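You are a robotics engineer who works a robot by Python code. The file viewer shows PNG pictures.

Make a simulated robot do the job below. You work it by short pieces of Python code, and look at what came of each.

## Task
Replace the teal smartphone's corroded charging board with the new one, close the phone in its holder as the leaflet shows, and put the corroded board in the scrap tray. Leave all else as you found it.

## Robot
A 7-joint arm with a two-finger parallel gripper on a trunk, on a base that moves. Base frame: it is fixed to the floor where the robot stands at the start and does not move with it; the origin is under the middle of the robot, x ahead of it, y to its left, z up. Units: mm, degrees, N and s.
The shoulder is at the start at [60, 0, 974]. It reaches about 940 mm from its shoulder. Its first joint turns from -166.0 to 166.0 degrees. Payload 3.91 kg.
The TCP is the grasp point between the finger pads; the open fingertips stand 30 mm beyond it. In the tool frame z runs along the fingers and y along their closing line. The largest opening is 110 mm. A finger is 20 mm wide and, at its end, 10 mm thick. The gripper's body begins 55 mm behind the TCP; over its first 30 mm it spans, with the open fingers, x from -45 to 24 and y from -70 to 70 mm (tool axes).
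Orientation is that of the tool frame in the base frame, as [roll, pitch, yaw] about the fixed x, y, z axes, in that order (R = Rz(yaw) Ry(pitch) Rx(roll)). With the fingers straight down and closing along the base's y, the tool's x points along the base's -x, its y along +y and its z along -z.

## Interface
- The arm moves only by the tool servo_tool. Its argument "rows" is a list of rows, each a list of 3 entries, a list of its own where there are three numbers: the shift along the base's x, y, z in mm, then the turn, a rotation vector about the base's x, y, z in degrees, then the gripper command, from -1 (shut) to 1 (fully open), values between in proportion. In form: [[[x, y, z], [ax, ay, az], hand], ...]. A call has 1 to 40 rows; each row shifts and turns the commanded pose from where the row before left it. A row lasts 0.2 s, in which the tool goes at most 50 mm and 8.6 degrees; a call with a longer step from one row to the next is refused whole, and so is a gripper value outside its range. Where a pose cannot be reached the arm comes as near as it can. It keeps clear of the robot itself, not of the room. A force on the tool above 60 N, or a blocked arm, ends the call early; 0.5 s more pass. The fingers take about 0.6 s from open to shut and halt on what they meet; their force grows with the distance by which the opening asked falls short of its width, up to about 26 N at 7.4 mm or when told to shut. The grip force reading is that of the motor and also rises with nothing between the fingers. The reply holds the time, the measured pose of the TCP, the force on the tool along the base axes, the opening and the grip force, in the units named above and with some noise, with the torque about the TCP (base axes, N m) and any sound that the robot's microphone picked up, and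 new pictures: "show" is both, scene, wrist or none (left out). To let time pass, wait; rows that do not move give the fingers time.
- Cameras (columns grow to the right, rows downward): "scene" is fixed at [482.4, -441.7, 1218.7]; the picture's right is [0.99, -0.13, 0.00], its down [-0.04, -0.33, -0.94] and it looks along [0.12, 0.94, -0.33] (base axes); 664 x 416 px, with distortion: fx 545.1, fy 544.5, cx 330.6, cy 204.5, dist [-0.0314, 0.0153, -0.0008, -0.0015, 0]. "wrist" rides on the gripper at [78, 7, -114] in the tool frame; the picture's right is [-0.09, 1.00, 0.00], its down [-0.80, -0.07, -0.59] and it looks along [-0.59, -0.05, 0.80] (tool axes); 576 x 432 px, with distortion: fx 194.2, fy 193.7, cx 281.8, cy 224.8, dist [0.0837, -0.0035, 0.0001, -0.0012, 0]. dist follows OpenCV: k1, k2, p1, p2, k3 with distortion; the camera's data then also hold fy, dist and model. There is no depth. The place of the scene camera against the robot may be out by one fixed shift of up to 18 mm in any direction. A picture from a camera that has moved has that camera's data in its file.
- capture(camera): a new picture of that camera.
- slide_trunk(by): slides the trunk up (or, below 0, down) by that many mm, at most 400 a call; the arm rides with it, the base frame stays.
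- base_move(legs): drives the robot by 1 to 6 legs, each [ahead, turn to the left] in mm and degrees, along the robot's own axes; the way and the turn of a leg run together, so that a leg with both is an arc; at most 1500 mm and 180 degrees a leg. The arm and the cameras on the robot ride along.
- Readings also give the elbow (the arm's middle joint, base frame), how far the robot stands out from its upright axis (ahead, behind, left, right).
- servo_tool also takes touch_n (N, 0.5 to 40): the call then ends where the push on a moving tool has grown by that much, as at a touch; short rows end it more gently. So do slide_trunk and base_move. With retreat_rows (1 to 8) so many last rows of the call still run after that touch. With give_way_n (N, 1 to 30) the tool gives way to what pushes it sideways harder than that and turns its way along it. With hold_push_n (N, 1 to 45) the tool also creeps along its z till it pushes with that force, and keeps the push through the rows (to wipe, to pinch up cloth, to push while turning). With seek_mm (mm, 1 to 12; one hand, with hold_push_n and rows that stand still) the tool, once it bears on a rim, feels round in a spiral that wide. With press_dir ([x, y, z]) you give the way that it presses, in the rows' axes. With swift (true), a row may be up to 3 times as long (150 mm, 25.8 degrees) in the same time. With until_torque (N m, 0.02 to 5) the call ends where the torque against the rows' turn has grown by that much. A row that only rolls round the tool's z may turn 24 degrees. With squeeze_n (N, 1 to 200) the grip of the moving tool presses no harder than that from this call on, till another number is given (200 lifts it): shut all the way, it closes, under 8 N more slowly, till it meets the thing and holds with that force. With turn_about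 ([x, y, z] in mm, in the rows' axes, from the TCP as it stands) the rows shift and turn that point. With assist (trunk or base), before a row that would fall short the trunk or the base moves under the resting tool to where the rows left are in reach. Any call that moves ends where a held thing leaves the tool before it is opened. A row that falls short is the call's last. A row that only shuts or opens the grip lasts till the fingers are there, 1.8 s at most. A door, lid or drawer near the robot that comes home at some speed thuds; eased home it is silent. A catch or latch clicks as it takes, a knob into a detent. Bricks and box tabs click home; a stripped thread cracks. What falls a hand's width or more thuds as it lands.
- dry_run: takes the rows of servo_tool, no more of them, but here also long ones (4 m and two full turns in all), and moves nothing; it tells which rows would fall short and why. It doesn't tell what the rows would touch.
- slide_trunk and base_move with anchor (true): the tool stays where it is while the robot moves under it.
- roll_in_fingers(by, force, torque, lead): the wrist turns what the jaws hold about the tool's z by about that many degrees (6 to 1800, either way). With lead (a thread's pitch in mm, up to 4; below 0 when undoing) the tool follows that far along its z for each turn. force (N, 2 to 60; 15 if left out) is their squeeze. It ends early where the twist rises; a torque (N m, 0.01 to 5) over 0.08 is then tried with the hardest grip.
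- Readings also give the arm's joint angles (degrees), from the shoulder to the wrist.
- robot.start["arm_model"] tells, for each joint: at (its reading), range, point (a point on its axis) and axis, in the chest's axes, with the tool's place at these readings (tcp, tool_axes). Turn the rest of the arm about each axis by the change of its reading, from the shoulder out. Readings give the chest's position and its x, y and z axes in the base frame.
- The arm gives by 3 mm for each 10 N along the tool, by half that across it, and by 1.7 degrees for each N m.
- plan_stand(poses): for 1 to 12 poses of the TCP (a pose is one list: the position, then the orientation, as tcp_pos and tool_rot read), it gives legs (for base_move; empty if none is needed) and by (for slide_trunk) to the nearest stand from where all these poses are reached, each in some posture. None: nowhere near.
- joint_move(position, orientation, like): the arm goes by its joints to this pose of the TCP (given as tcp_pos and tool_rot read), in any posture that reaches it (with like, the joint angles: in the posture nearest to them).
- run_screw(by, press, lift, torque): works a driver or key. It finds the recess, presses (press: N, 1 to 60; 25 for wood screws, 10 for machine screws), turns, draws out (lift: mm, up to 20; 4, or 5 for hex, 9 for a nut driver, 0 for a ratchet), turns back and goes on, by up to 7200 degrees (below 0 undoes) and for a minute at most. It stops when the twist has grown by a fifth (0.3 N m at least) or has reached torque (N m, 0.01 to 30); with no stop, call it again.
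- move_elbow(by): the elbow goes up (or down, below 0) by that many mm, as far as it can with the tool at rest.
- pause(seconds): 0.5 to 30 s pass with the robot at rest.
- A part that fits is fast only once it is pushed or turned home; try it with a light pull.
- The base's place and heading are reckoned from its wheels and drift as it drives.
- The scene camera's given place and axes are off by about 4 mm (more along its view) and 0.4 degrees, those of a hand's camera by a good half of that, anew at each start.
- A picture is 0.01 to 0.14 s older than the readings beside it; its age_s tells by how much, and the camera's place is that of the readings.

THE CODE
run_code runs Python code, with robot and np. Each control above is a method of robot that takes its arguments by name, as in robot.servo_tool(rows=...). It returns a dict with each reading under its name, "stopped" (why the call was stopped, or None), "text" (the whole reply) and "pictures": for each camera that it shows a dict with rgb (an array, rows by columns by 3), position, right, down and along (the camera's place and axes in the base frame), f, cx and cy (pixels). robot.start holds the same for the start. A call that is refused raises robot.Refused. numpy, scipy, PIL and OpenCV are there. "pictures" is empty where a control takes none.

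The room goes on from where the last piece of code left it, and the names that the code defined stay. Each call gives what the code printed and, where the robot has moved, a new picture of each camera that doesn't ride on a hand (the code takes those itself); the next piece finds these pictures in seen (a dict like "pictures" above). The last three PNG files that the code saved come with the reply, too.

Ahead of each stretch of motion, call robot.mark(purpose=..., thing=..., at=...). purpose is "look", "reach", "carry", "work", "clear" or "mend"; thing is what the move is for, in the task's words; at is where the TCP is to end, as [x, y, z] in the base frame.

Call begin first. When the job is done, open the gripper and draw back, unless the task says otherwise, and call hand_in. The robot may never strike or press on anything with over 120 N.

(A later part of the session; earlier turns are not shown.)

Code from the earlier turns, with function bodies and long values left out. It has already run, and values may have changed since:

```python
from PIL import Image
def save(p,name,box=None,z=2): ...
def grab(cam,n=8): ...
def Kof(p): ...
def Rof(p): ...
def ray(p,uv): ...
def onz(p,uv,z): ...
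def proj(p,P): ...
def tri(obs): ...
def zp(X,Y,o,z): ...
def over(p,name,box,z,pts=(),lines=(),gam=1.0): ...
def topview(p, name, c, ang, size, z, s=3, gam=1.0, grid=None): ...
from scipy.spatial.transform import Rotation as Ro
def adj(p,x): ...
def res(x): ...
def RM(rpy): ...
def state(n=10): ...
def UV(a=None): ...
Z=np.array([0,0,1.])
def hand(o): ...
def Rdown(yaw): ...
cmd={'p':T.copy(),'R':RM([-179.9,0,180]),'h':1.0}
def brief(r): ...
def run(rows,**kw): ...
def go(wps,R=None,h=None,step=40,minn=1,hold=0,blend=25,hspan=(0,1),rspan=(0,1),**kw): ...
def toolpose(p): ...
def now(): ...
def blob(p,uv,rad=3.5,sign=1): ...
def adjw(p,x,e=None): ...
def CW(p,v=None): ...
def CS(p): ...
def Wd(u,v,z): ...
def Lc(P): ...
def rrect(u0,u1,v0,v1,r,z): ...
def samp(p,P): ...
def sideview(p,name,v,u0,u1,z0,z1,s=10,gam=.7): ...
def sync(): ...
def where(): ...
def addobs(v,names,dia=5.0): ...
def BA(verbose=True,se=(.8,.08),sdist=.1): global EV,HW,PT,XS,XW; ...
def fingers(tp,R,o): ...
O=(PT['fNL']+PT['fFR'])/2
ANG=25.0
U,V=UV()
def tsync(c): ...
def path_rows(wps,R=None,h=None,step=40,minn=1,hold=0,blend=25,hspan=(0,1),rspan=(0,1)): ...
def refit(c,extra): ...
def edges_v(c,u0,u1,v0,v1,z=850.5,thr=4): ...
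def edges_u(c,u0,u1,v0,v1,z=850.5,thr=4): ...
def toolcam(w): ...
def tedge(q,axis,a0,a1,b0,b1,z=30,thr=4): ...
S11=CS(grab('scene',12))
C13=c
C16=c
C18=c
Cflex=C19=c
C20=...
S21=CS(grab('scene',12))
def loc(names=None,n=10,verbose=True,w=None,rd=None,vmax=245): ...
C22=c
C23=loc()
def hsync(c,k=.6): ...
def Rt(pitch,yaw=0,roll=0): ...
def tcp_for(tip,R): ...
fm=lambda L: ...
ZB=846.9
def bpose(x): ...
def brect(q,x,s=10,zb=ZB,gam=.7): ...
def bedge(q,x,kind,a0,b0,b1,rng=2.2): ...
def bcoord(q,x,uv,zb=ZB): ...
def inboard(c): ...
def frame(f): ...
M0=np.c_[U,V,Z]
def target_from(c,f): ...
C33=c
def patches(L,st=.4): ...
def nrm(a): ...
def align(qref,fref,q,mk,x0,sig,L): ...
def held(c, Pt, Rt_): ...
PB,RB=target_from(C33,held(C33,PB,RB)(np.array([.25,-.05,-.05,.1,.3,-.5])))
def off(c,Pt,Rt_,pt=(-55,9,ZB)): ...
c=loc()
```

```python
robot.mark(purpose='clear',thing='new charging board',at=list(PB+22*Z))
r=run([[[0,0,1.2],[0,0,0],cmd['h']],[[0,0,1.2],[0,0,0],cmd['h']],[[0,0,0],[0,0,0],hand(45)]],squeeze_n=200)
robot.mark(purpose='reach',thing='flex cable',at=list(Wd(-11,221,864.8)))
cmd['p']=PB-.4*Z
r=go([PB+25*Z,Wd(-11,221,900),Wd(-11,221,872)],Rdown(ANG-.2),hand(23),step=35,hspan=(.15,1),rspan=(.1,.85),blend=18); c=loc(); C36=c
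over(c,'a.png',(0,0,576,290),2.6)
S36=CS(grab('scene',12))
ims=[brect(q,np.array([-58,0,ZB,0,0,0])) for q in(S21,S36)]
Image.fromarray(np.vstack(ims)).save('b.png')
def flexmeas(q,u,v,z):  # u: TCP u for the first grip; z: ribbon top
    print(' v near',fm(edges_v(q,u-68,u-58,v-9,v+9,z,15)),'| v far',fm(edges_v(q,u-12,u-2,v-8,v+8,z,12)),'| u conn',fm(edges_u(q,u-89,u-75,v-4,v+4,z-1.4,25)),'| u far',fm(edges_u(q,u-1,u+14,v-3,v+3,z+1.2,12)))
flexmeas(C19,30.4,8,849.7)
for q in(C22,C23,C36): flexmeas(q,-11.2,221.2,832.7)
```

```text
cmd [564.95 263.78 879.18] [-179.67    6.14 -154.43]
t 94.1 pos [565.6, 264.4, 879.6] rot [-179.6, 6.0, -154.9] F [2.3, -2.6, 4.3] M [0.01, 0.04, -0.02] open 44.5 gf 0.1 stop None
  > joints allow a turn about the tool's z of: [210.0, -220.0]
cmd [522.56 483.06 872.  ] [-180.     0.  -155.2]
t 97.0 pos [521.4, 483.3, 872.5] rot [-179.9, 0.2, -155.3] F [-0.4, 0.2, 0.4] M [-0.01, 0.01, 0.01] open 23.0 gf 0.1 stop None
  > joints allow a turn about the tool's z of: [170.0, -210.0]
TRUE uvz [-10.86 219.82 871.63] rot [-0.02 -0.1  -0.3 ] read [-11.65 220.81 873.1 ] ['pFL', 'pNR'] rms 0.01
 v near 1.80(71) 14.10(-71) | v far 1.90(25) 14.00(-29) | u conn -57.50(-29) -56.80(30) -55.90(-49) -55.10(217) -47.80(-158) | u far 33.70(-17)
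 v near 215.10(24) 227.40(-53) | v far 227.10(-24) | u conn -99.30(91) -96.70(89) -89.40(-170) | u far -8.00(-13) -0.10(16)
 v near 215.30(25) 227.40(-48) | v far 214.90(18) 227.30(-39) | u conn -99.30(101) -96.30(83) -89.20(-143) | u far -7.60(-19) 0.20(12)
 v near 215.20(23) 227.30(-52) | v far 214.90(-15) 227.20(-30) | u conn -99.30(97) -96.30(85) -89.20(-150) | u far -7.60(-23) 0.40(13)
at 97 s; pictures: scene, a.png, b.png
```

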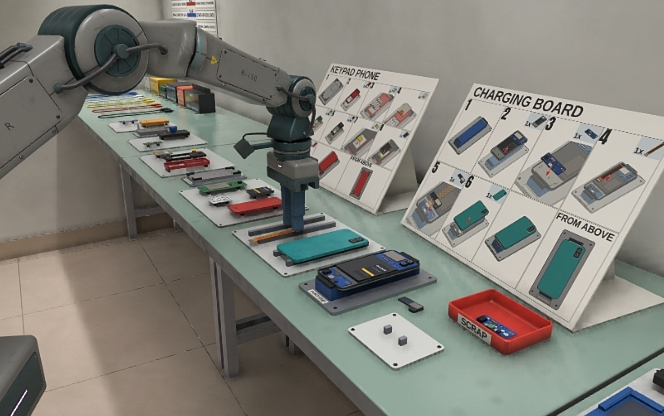

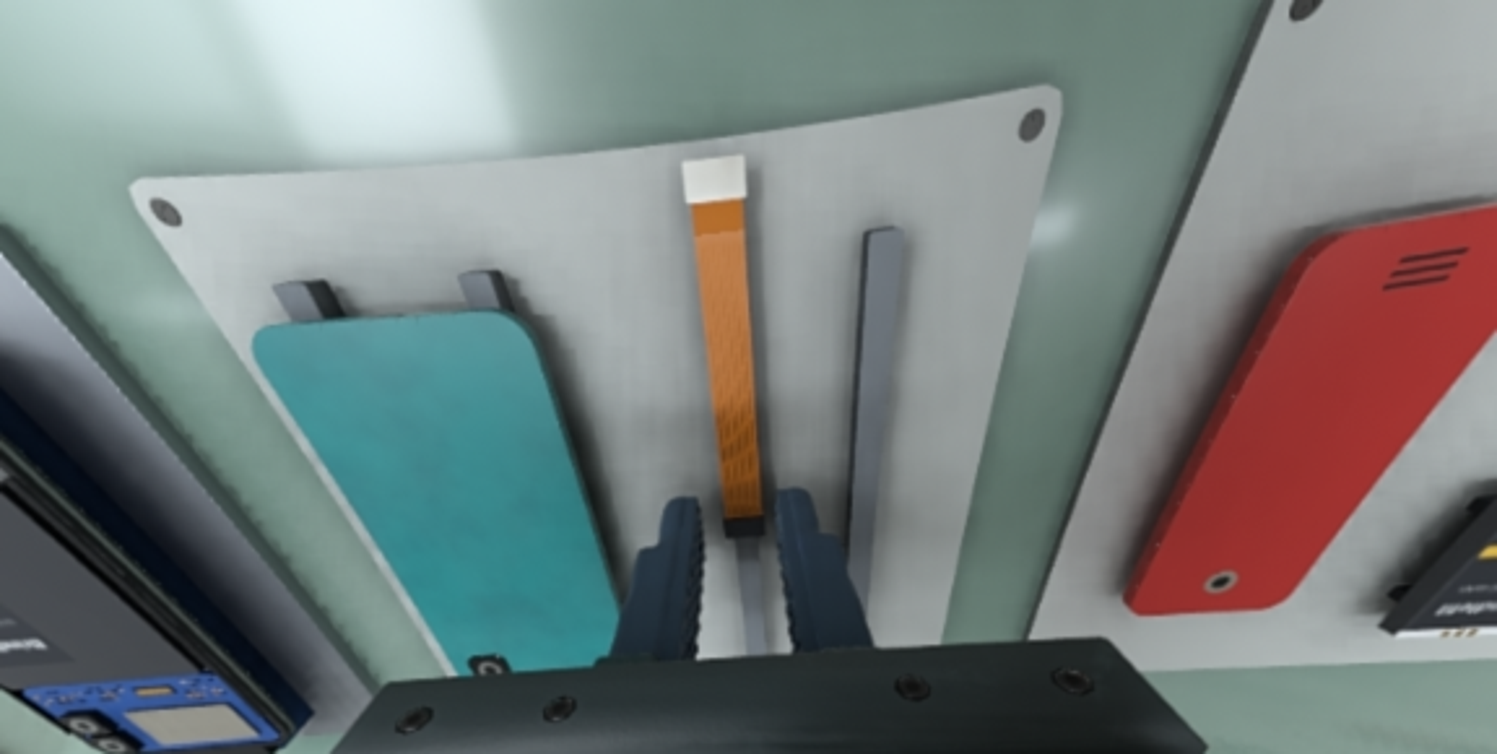

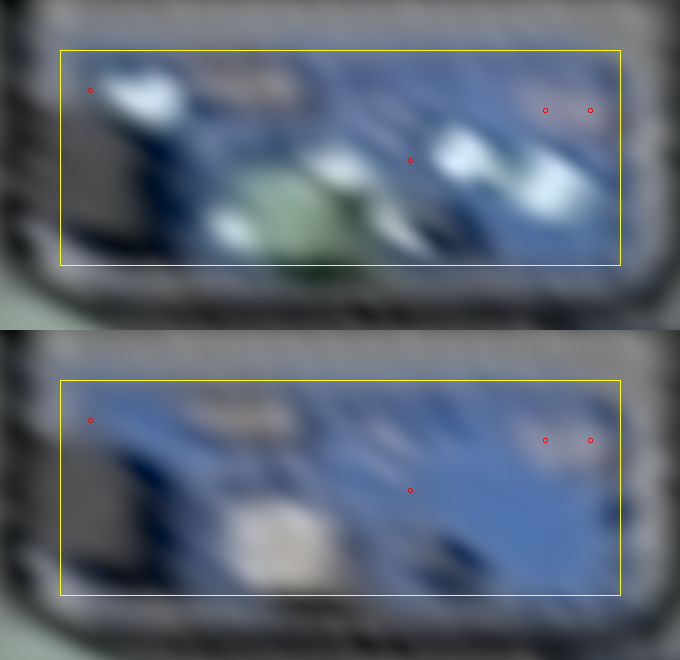

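```python
hsync(c,.6)
r=go([Wd(-11,221.2,868),Wd(-11,221.2,864.8)],Rdown(ANG-.25),step=1.5,blend=1,hold=1); c=loc(); C37=c
```

```text
cmd [522.48 483.24 864.8 ] [-180.      0.   -155.25]
t 98.3 pos [521.7, 482.9, 862.5] rot [-179.9, 0.2, -155.3] F [0.4, 0.2, 0.7] M [0.0, -0.02, -0.02] open 23.0 gf 0.1 stop None
  > joints allow a turn about the tool's z of: [170.0, -210.0]
TRUE uvz [-11.57 220.25 863.99] rot [-0.11 -0.06 -0.3 ] read [-11.55 220.32 863.1 ] ['pFL', 'pNR'] rms 0.0
at 98 s; pictures: scene
```

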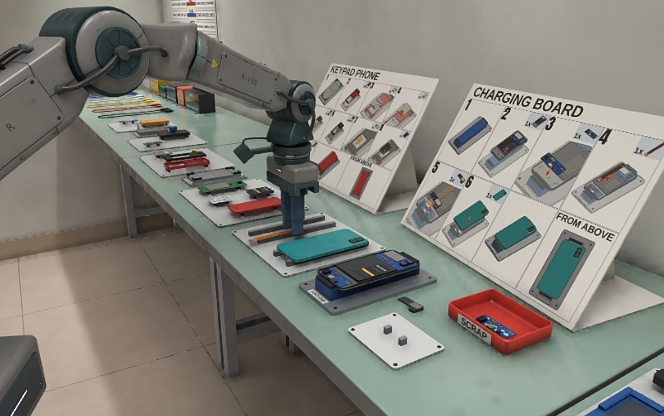

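```python
r=run([[list(.4*U+.9*V+.9*Z),[0,0,0],hand(18)]]+[[[0,0,0],[0,0,0],hand(18)]]); c=loc(); C38=c
L_=Lc(c['tp'])
if 864.3<L_[2]<865.3 and abs(L_[1]-221.2)<1.2:
    r=run([[[0,0,0],[0,0,0],hand(5)]]*2,squeeze_n=7); c=loc(); C39=c
    flexmeas(c,-11.2,221.2,832.7)
    over(c,'a.png',(200,10,360,260),4.5,gam=.65)
```

```text
cmd [522.46 484.23 865.7 ] [-180.      0.   -155.25]
t 98.8 pos [521.6, 485.0, 864.5] rot [-179.9, 0.2, -155.3] F [-0.1, 0.2, -0.4] M [-0.02, 0.0, -0.02] open 17.9 gf 0.1 stop None
  > joints allow a turn about the tool's z of: [170.0, -210.0]
TRUE uvz [-10.29 222.23 865.1 ] rot [-0.11 -0.12 -0.3 ] read [-10.75 222.26 865.1 ] ['pFL', 'pNR'] rms 0.0
cmd [522.46 484.23 865.7 ] [-180.      0.   -155.25]
t 99.8 pos [521.6, 485.2, 864.2] rot [-179.8, 0.2, -155.3] F [0.2, -0.8, -0.3] M [-0.04, 0.0, -0.02] open 13.6 gf 4.9 stop None
  > mean force: [0.14, 0.11, -0.09]
  > joints allow a turn about the tool's z of: [170.0, -210.0]
TRUE uvz [-10.16 222.56 864.76] rot [-0.13 -0.11 -0.29] read [-10.67 222.45 864.8 ] ['pFL', 'pNR'] rms 0.0
 v near 216.60(25) 228.70(-58) | v far 217.10(-12) 228.50(-26) | u conn -99.30(101) -96.50(92) -89.30(-142) | u far -8.00(-15) -0.00(17)
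at 100 s; pictures: scene, a.png
```

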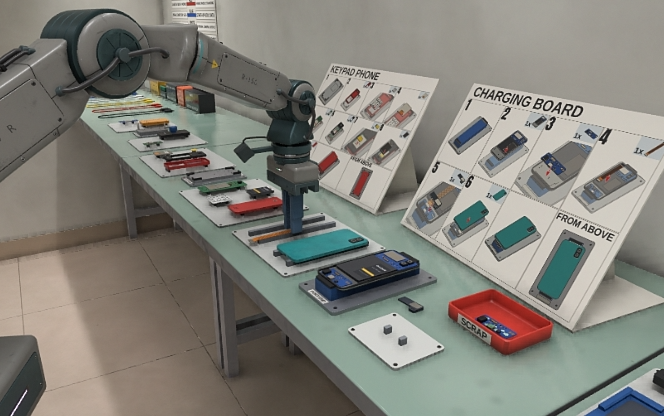

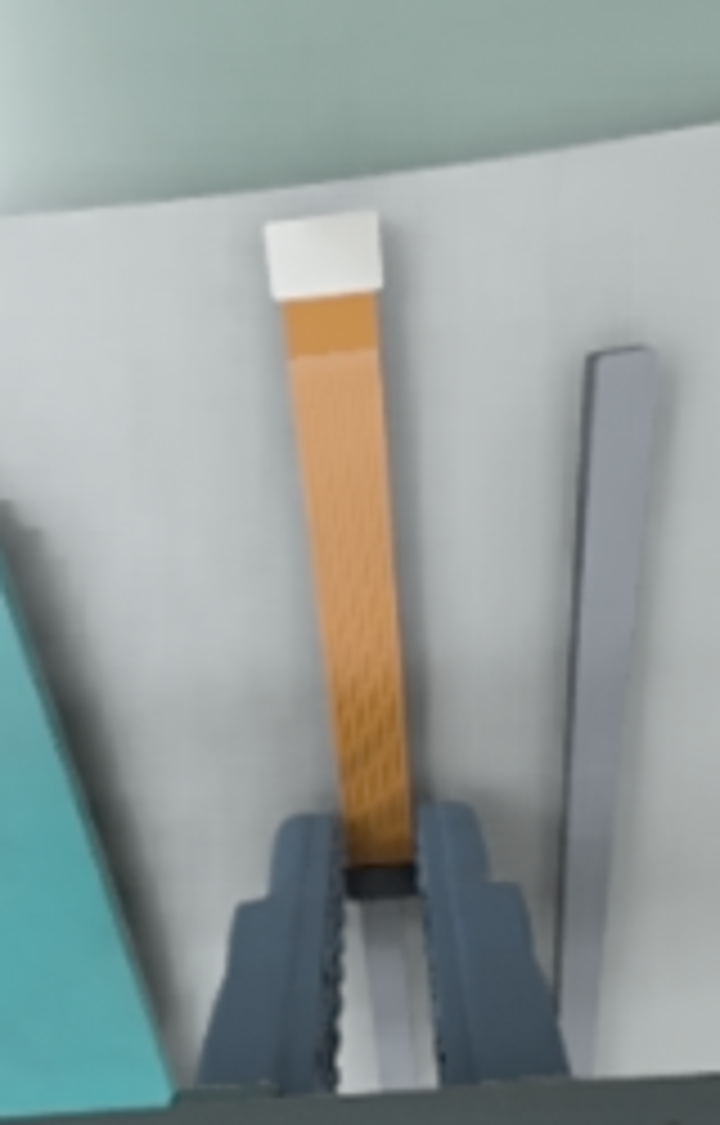

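```python
PF=Wd(31.3,8.0,881.8);RF=Rt(.09,-.17,0)
robot.mark(purpose='carry',thing='flex cable',at=list(PF))
hsync(c,.6)
rows=[[[0,0,0],[0,0,0],hand(4)]]+path_rows([cmd['p']+34*Z,PF+20*Z,PF+7*Z],RF,hand(4),step=33,blend=18)
r=run(rows,squeeze_n=21); c=loc(); C40=c
off(c,PF,RF,(-51,8,848));off(c,PF,RF,(37,8,850))
over(c,'a.png',(200,10,360,260),4.5,gam=.65)
ims=[brect(q,np.array([-58,0,ZB,0,0,0]),s=16,gam=1) for q in(C20,c)]
Image.fromarray(np.vstack(ims)).save('b.png')
for q in(C18,C20,c): print('u',fm(edges_u(q,-70,-45,-19,-16,ZB,30)),'|',fm(edges_u(q,-70,-45,24,25,ZB,50)),'| v',fm(edges_v(q,-64,-58,-30,-26,ZB,20)),fm(edges_v(q,-64,-58,26,30,ZB,20)))
```

```text
cmd [650.92 307.89 888.8 ] [-180.      0.09 -155.17]
t 103.5 pos [649.6, 308.5, 887.7] rot [-179.8, 0.2, -155.3] F [0.3, -0.7, 0.0] M [-0.02, 0.0, 0.0] open 13.4 gf 19.9 stop None
  > joints allow a turn about the tool's z of: [190.0, -190.0]
TRUE uvz [ 30.86   8.15 888.3 ] rot [-0.15 -0.22 -0.25] read [ 30.66   8.21 888.3 ] ['bFL', 'bFR', 'pFR'] rms 0.03
part off seat uvz [-0.36  0.17  6.32] rot [-0.15 -0.13 -0.08]
part off seat uvz [-0.37  0.06  6.51] rot [-0.15 -0.13 -0.08]
u -68.50(-126) -59.80(-52) -46.90(89) | -68.70(-136) -51.50(53) -50.80(-75) -47.00(72) | v -28.00(-87) 28.20(67)
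u -68.60(-112) -63.60(32) -59.80(-49) -47.10(80) | -68.60(-106) -52.60(54) -51.50(52) -50.80(-73) -47.10(106) | v -28.00(-81) 27.90(68)
u -69.20(-123) -51.60(-30) -47.50(90) | -68.80(-128) -51.60(59) -50.70(-101) -50.00(63) -47.10(84) | v -27.60(-83) 28.40(72)
at 103 s; pictures: scene, a.png, b.png
```

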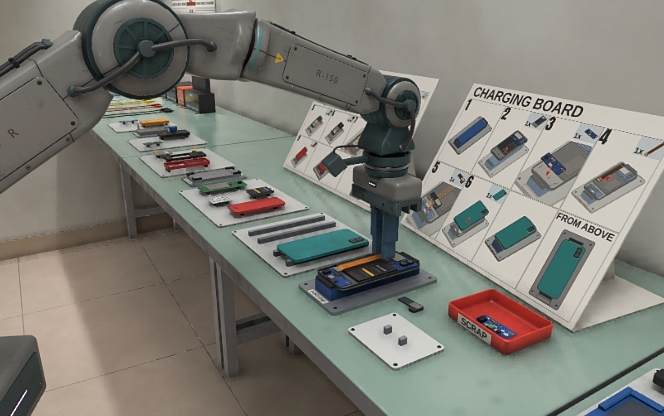

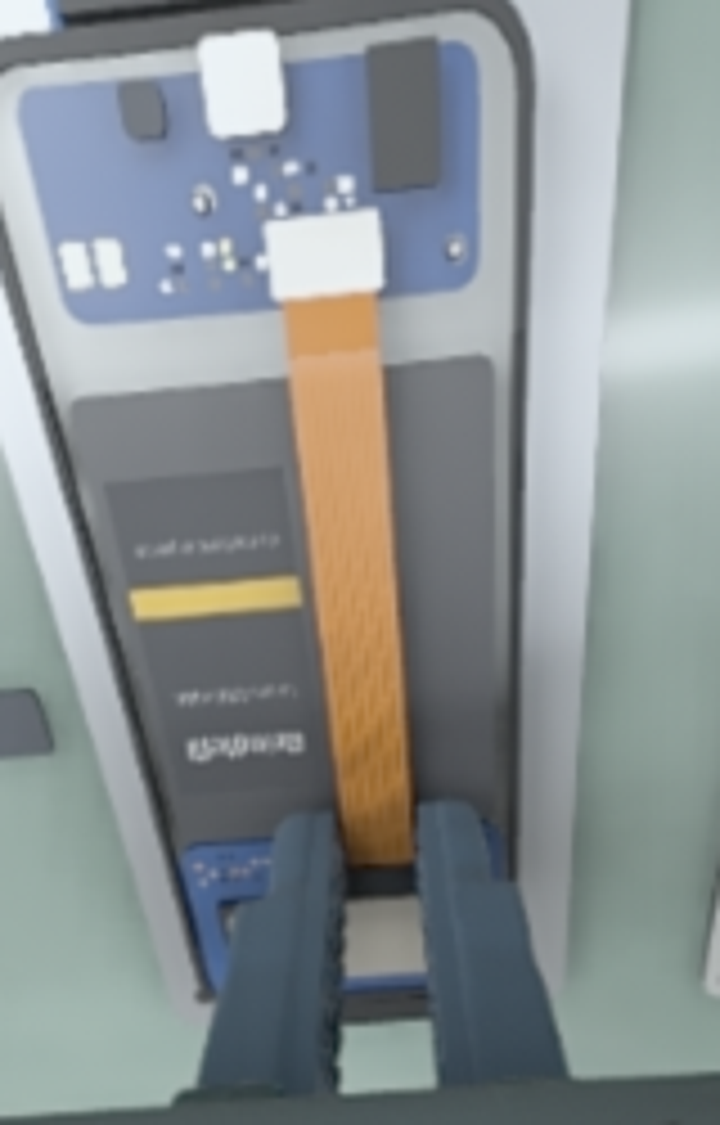

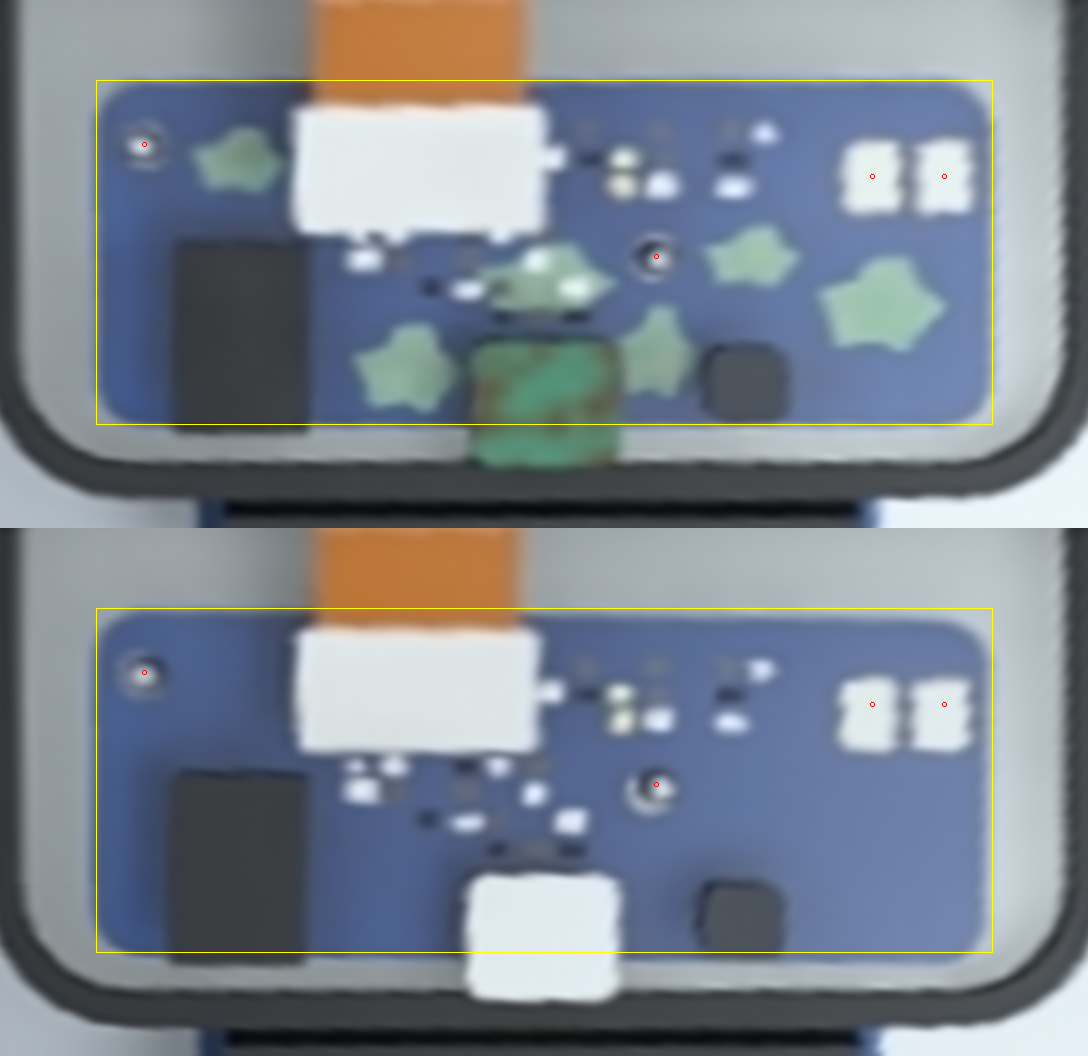

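```python
PF=PF-.12*U+.05*V
tsync(c)
r=go([PF+4*Z,PF-1.0*Z],RF,step=.9,blend=.5,touch_n=3,hold=2); c=loc(); C41=c
off(c,PF,RF,(-51,8,848));off(c,PF,RF,(37,8,850)); flexmeas(c,30.4,8,849.7)
over(c,'a.png',(200,10,360,260),4.5,gam=.65)
```

```text
cmd [650.79 307.89 880.8 ] [-180.      0.09 -155.17]
t 105.8 pos [650.7, 309.3, 880.2] rot [179.8, -0.4, -155.3] F [0.0, -1.0, 1.6] M [-0.03, 0.04, 0.01] open 13.4 gf 19.8 stop None
  > mean force: [-0.14, -0.19, 0.2]
  > joints allow a turn about the tool's z of: [190.0, -190.0]
TRUE uvz [ 31.46   8.84 881.77] rot [ 0.14  0.33 -0.24] read [ 32.     8.47 880.8 ] ['bFL', 'bFR', 'pFR'] rms 0.02
part off seat uvz [0.03 0.97 0.58] rot [ 0.14  0.42 -0.07]
part off seat uvz [ 0.04  0.86 -0.07] rot [ 0.14  0.42 -0.07]
 v near 2.30(63) 14.80(-80) | v far 2.60(27) 14.90(-31) | u conn -57.70(-35) -57.10(46) -56.20(-57) -55.40(207) -48.00(-145) | u far 33.50(-22)
at 106 s; pictures: scene, a.png
```

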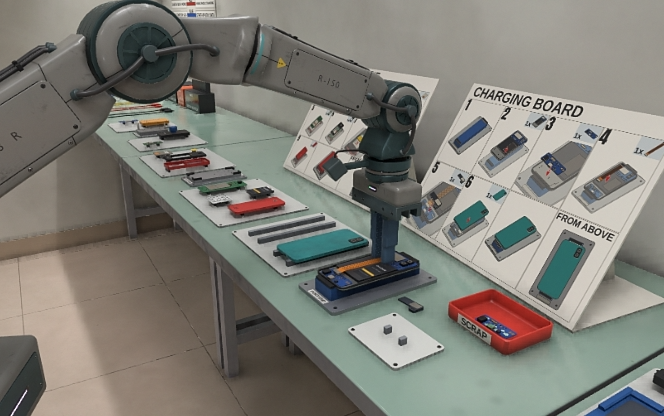

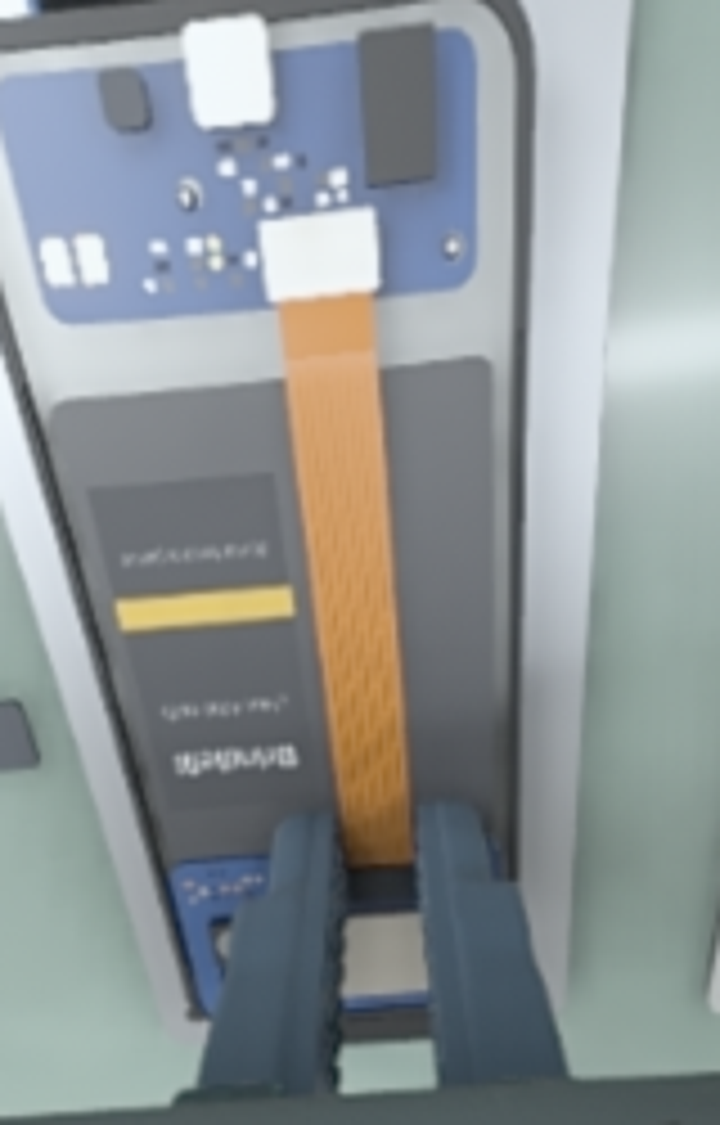

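```python
robot.mark(purpose='work',thing='flex cable',at=list(PF))
r=run([[list(-.8*V-.15*U),list(-.45*V-.1*U),cmd['h']]]+[[[0,0,0],[0,0,0],cmd['h']]]*2); c=loc(); C42=c
d,rv=off(c,PF,RF,(-51,8,848));d2,_=off(c,PF,RF,(37,8,850)); flexmeas(c,30.4,8,849.7)
if abs(d2@V)<.5 and abs(d2@U)<.6:
    r=run([[[0,0,-.8],[0,0,0],cmd['h']]]*4+[[[0,0,0],[0,0,0],cmd['h']]]*2); c=loc(); C43=c
    off(c,PF,RF,(-51,8,848));off(c,PF,RF,(37,8,850)); flexmeas(c,30.4,8,849.7)
over(c,'a.png',(200,10,360,260),4.5,gam=.65)
```

```text
cmd [650.99 307.1  880.8 ] [-179.9     0.54 -155.17]
t 106.6 pos [650.4, 307.8, 882.0] rot [179.7, 0.3, -155.2] F [-0.1, -0.1, 0.8] M [0.07, 0.01, 0.01] open 13.4 gf 20.1 stop None
  > mean force: [-0.32, 0.22, -0.07]
  > joints allow a turn about the tool's z of: [190.0, -190.0]
TRUE uvz [ 31.35   7.5  882.4 ] rot [ 0.29 -0.37 -0.2 ] read [ 31.09   7.23 882.6 ] ['bFL', 'bFR', 'pFR'] rms 0.02
part off seat uvz [ 0.34 -0.34  0.2 ] rot [ 0.29 -0.28 -0.03]
part off seat uvz [ 0.33 -0.39  0.63] rot [ 0.29 -0.28 -0.03]
 v near 1.20(63) 13.70(-86) | v far 1.40(34) 13.70(-37) | u conn -57.70(-46) -57.20(33) -56.00(-57) -55.20(208) -47.70(-147) | u far 34.20(-25)
cmd [650.99 307.1  877.6 ] [-179.9     0.54 -155.17]
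t 107.9 pos [651.1, 308.7, 881.4] rot [179.8, 0.4, -155.2] F [0.5, -0.2, 3.2] M [-0.07, 0.03, 0.0] open 13.4 gf 19.9 stop None
  > mean force: [0.23, 0.01, 4.88]
  > joints allow a turn about the tool's z of: [190.0, -190.0]
TRUE uvz [ 30.82   7.28 881.77] rot [ 0.19 -0.35 -0.19] read [ 32.11   7.75 882.  ] ['bFL', 'bFR', 'pFR'] rms 0.03
part off seat uvz [-0.2  -0.64 -0.41] rot [ 0.19 -0.26 -0.02]
part off seat uvz [-0.21 -0.67 -0.  ] rot [ 0.19 -0.26 -0.02]
 v near 1.20(68) 13.70(-74) | v far 1.30(25) 13.40(-32) | u conn -57.80(-47) -57.20(43) -56.40(-46) -55.70(202) -48.20(-147) | u far 33.30(-25)
at 108 s; pictures: scene, a.png
```

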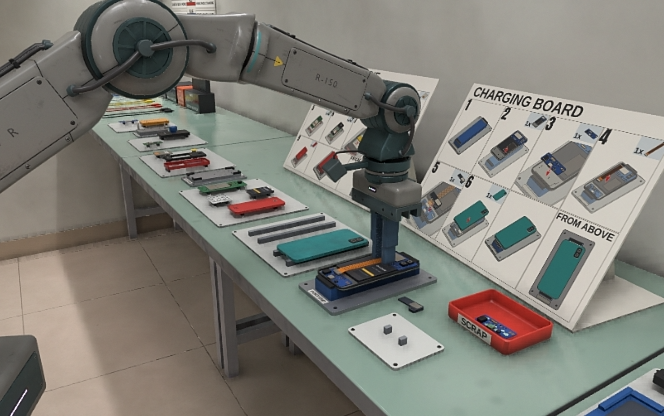

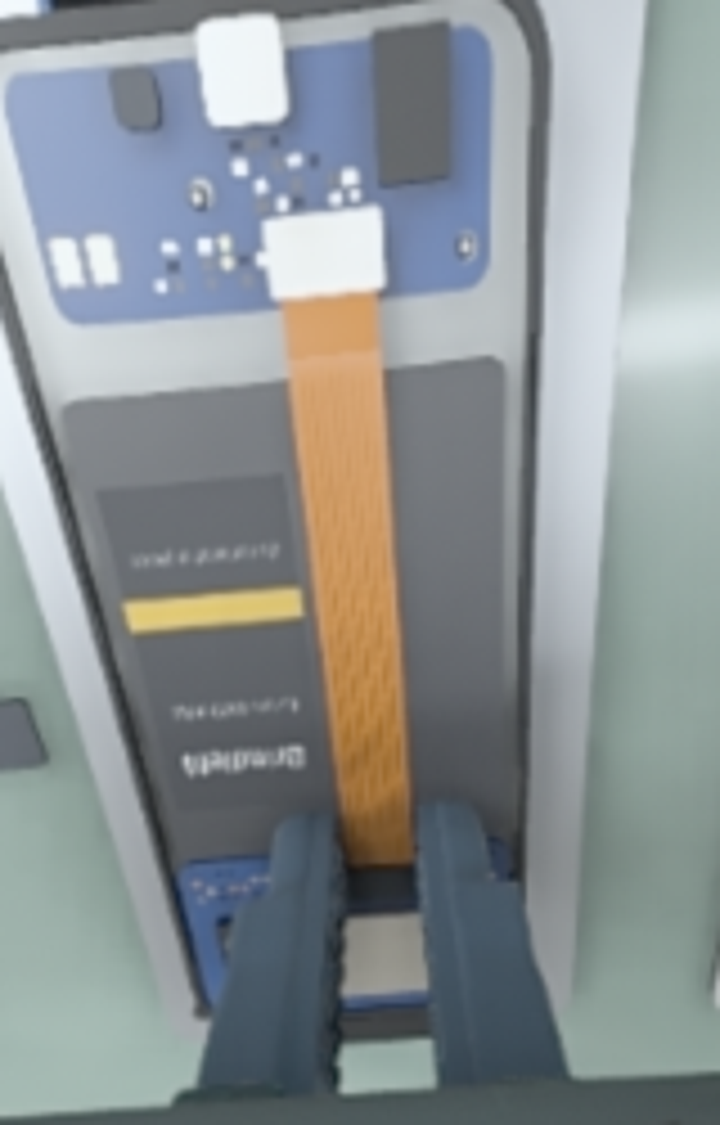

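```python
S43=CS(grab('scene',12))
over(S43,'a.png',(315,245,405,295),15,gam=.6); over(S11,'b.png',(315,245,405,295),15,gam=.6)
def cw(q,z=848.3):
    vs=np.arange(-2,18,.02);us=np.arange(-54,-49,.25);P=O+us[:,None,None]*U+vs[None,:,None]*V+z*Z;a=np.median(samp(q,P)[...,0],0);g=np.gradient(a);a_,b_=vs[np.argmax(g)],vs[np.argmin(g)];return round(a_,2),round(b_,2),round(b_-a_,2)
for q in(C18,C19,C20,C40,C41,C42,C43): print(cw(q),Lc(q['tp']))
```

```text
(np.float64(0.9), np.float64(15.22), np.float64(14.32)) [ 30.28   8.14 881.73]
(np.float64(0.82), np.float64(15.16), np.float64(14.34)) [ 30.36   7.99 881.67]
(np.float64(-0.04), np.float64(15.46), np.float64(15.5)) [ 29.62   8.29 892.17]
(np.float64(0.42), np.float64(15.48), np.float64(15.06)) [ 30.86   8.15 888.3 ]
(np.float64(1.26), np.float64(15.68), np.float64(14.42)) [ 31.46   8.84 881.77]
(np.float64(0.08), np.float64(14.7), np.float64(14.62)) [ 31.35   7.5  882.4 ]
(np.float64(0.12), np.float64(14.76), np.float64(14.64)) [ 30.82   7.28 881.77]
at 108 s; pictures: a.png, b.png
```

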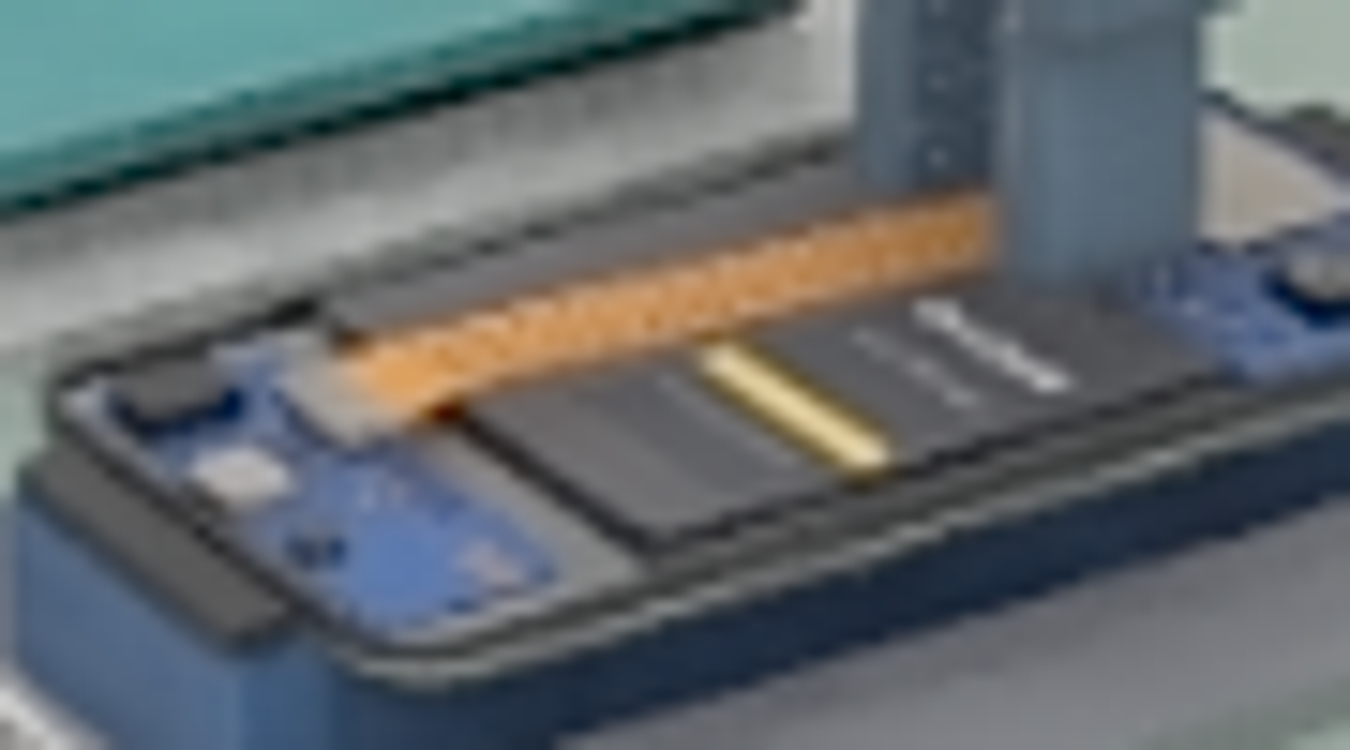

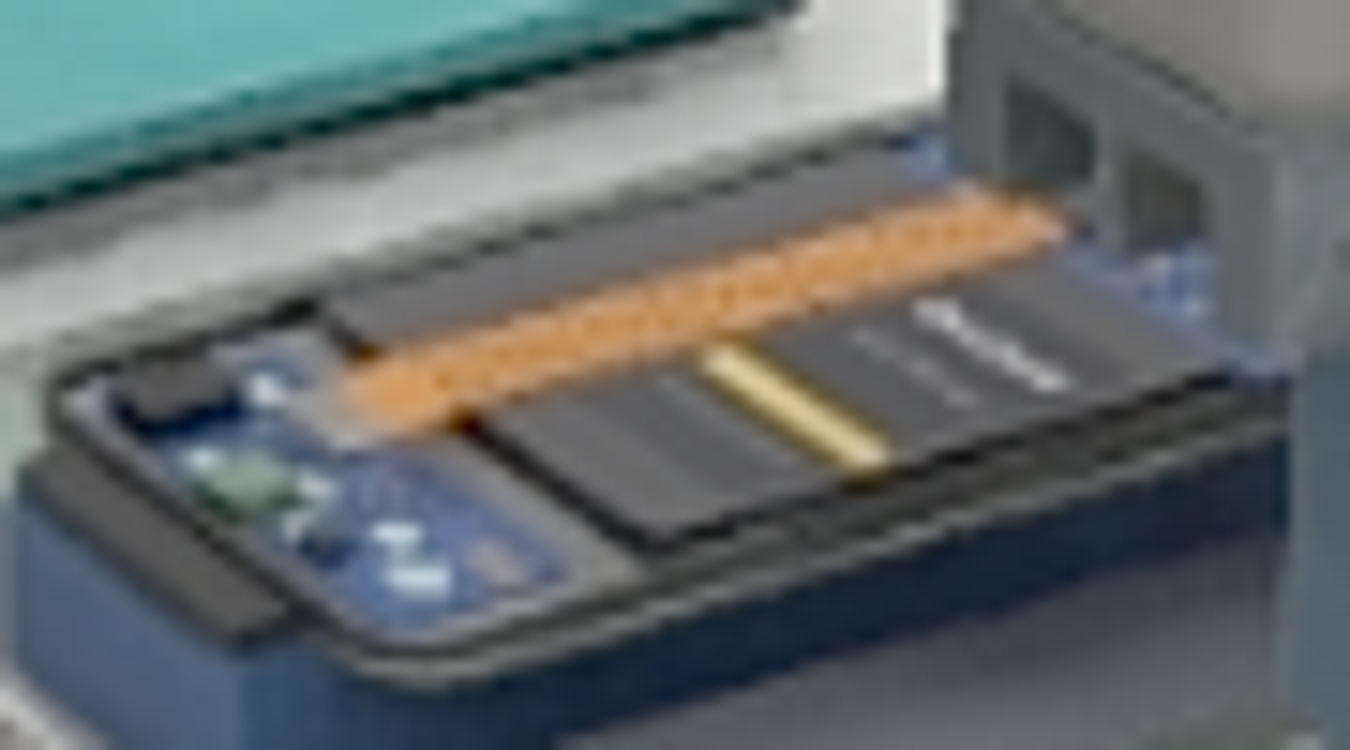

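```python
r=run([[list(.25*V+.1*U+1.0*Z),[0,0,0],cmd['h']],[list(.35*V+.15*U+1.0*Z),[0,0,0],cmd['h']]]+[[[0,0,0],[0,0,0],cmd['h']]]*2); c=loc(); C44=c
off(c,PF,RF,(37,8,850)); flexmeas(c,30.4,8,849.7); print(cw(c))
```

```text
cmd [650.96 307.75 879.6 ] [-179.9     0.54 -155.17]
t 108.8 pos [651.0, 308.9, 881.4] rot [179.9, 0.4, -155.2] F [2.5, -1.1, 1.7] M [-0.08, -0.04, 0.06] open 13.4 gf 20.1 stop None
  > mean force: [1.69, -1.53, 2.84]
  > joints allow a turn about the tool's z of: [190.0, -190.0]
TRUE uvz [ 30.78   7.5  881.78] rot [ 0.08 -0.38 -0.21] read [ 32.1    7.98 882.  ] ['bFL', 'bFR', 'pFR'] rms 0.03
part off seat uvz [-0.23 -0.51  0.01] rot [ 0.08 -0.29 -0.04]
 v near 1.40(69) 13.90(-74) | v far 1.40(25) 13.60(-31) | u conn -57.70(-36) -57.10(41) -56.40(-35) -55.70(196) -48.30(-147) | u far 33.30(-25)
(np.float64(0.32), np.float64(15.0), np.float64(14.68))
at 109 s; pictures: scene
```

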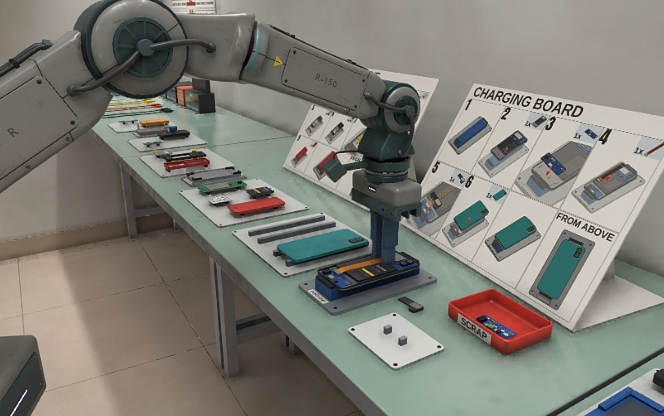

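```python
robot.mark(purpose='clear',thing='flex cable',at=list(Wd(31,8,893)))
r=run([[list(.8*Z),[0,0,0],cmd['h']],[[0,0,0],[0,0,0],cmd['h']],[[0,0,0],[0,0,0],hand(21)]],squeeze_n=200); c=loc(); flexmeas(c,30.4,8,849.7); print(cw(c))
robot.mark(purpose='reach',thing='flex cable (middle)',at=list(Wd(-7,8,882)))
tsync(c); cmd['p'][2]-=.5
r=go([Wd(31,8,894),Wd(-7,8,894),Wd(-7,8,888)],Rdown(ANG),hand(1),step=15,blend=6,hspan=(.3,1)); c=loc(); C45=c
flexmeas(c,30.4,8,849.7);flexmeas(C16,30.4,8,849.7)
over(c,'b.png',(200,90,360,260),6.5,gam=.65)
S45=CS(grab('scene',12)); over(S45,'a.png',(315,245,405,295),15,gam=.6)
```

```text
cmd [650.96 307.75 880.4 ] [-179.9     0.54 -155.17]
t 109.7 pos [650.1, 309.3, 881.2] rot [179.8, 0.3, -155.3] F [-0.4, 0.8, 0.2] M [-0.04, 0.0, 0.0] open 21.5 gf 0.1 stop None
  > mean force: [0.16, -0.2, 0.68]
  > joints allow a turn about the tool's z of: [190.0, -190.0]
TRUE uvz [ 31.18   9.13 881.73] rot [ 0.14 -0.29 -0.17] read [ 31.45   8.72 881.8 ] ['bFL', 'bFR', 'pFR'] rms 0.03
 v near -0.40(59) 12.10(-66) | v far 3.20(32) | u conn -57.70(-42) -57.20(46) -56.30(-45) -55.50(172) -48.10(-140) | u far 33.60(-27)
(np.float64(-2.0), np.float64(12.08), np.float64(14.08))
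cmd [616.21 291.71 888.  ] [ 180.    0. -155.]
t 111.5 pos [614.6, 292.3, 887.2] rot [179.8, 0.3, -155.3] F [0.0, 0.7, -1.1] M [0.03, 0.01, -0.01] open 0.0 gf 19.2 stop None
  > joints allow a turn about the tool's z of: [200.0, -200.0]
TRUE uvz [ -7.43   7.35 887.7 ] rot [ 0.17 -0.33 -0.24] read [ -7.91   8.32 887.8 ] ['bFL', 'bFR', 'bNL', 'fNL', 'fNR', 'pFFL', 'pNR'] rms 0.05
 v near -0.60(45) 12.00(-50) | v far  | u conn -56.10(-42) -54.40(88) -47.10(-27) | u far 
 v near 1.70(44) 14.00(-47) | v far  | u conn -56.10(-38) -54.90(108) -47.60(-53) | u far
at 111 s; pictures: scene, b.png, a.png
```

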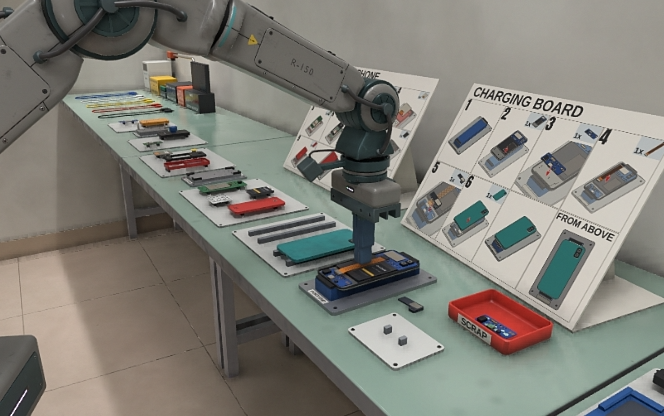

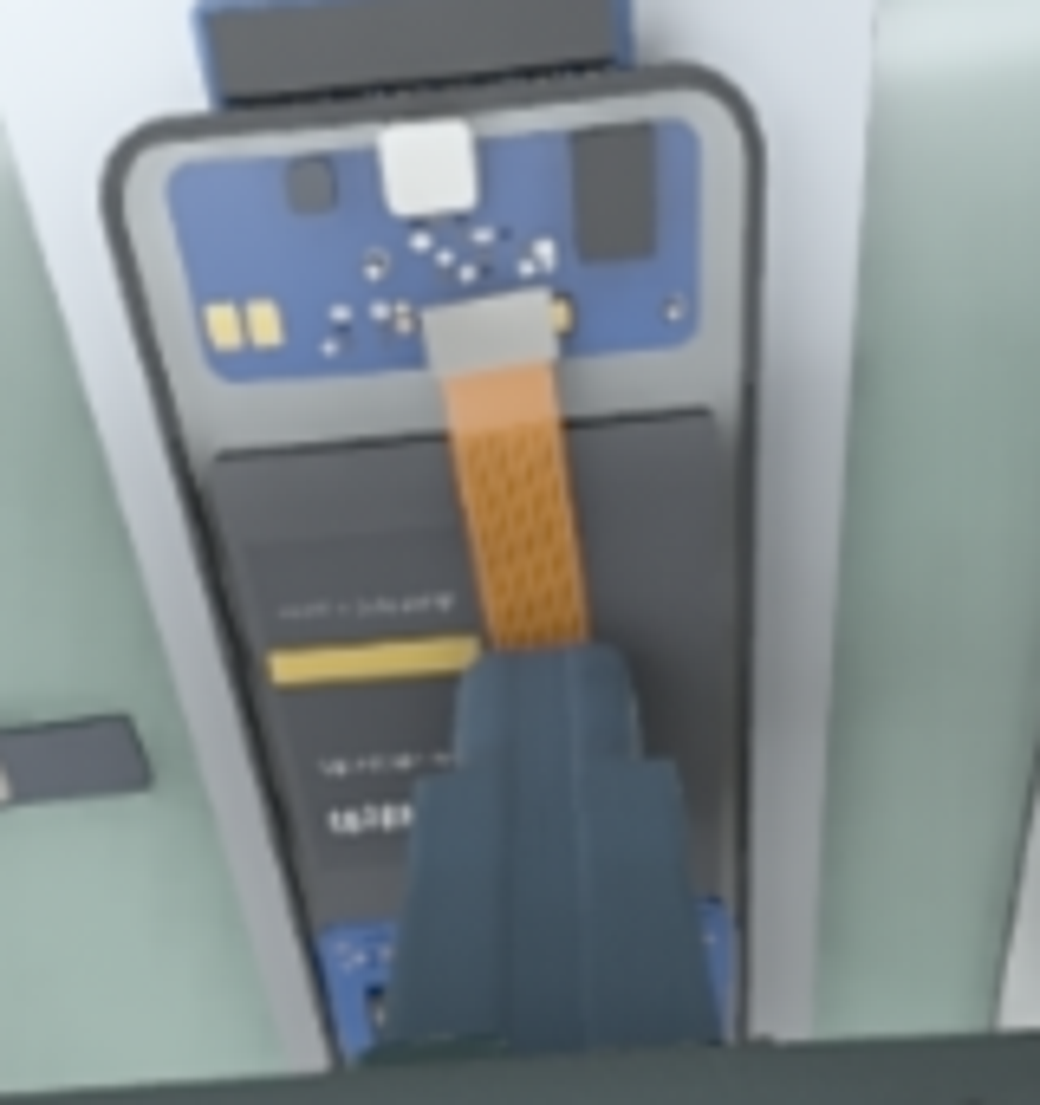

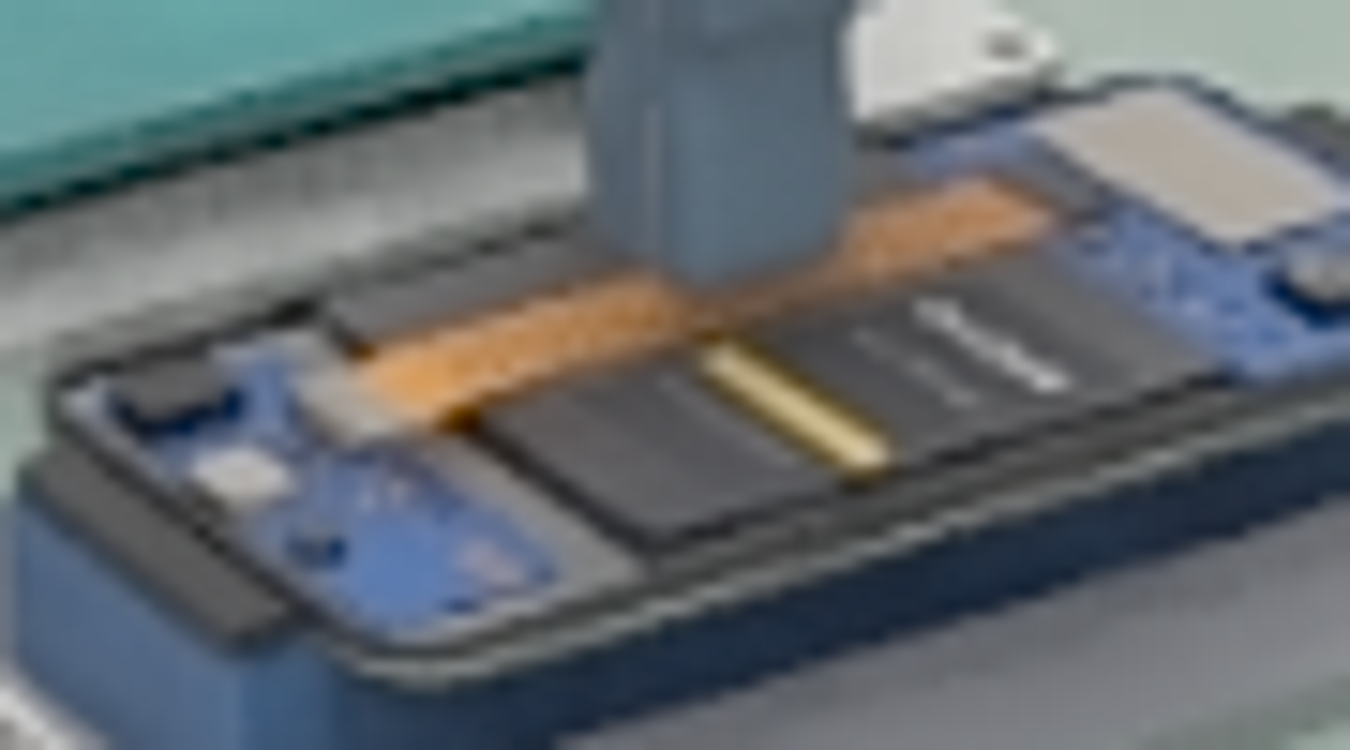

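```python
def rib(q,u0,u1,z=849.7):
    vs=np.arange(-6,22,.05);us=np.arange(u0,u1,.25);P=O+us[:,None,None]*U+vs[None,:,None]*V+z*Z;s=samp(q,P).mean(0);a=np.clip(s[:,0]-s[:,2]-10,0,None);m=a>a.max()*.5;return (vs[m].min()+vs[m].max())/2
for u0,u1 in[(-39,-31),(-28,-20),(14,24)]:
    print(u0,u1,'wrist %.2f (ref %.2f) scene %.2f (ref %.2f)'%(rib(C45,u0,u1) if u0<0 else 0,rib(C13,u0,u1),rib(S45,u0,u1),rib(S11,u0,u1)))
```

```text
-39 -31 wrist 5.52 (ref 7.95) scene 10.02 (ref 8.65)
-28 -20 wrist 6.32 (ref 7.85) scene 10.70 (ref 8.80)
14 24 wrist 0.00 (ref 7.85) scene 9.95 (ref 8.72)
at 111 s; pictures: none, as the robot has not moved
```

```python
robot.mark(purpose='mend',thing='flex cable',at=list(Wd(-7,8,882.4)))
hsync(c,.7)
rows=[[[0,0,0],[0,0,0],hand(20)]]+path_rows([Wd(-7,8,882.4)],Rdown(ANG-.1),hand(20),step=1.5,hold=1)
r=run(rows); c=loc(); C46=c
print([round(rib(c,a,a+6,850.8),2) for a in(-40,-28,8,24)])
over(c,'b.png',(200,90,360,260),6.5,gam=.65)
```

```text
cmd [616.21 291.71 882.4 ] [ 180.     0.  -155.1]
t 113.1 pos [616.8, 291.9, 880.9] rot [-179.8, 0.1, -155.1] F [-0.5, 0.3, 0.3] M [0.0, 0.01, 0.05] open 20.2 gf 0.0 stop None
  > joints allow a turn about the tool's z of: [200.0, -200.0]
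TRUE uvz [ -6.42   6.66 882.78] rot [-0.24 -0.07 -0.22] read [ -6.08   7.02 881.5 ] ['bFL', 'bFR', 'bNL', 'fNL', 'fNR', 'pNR'] rms 0.05
[np.float64(5.45), np.float64(6.22), np.float64(8.7), np.float64(9.57)]
at 113 s; pictures: scene, b.png
```

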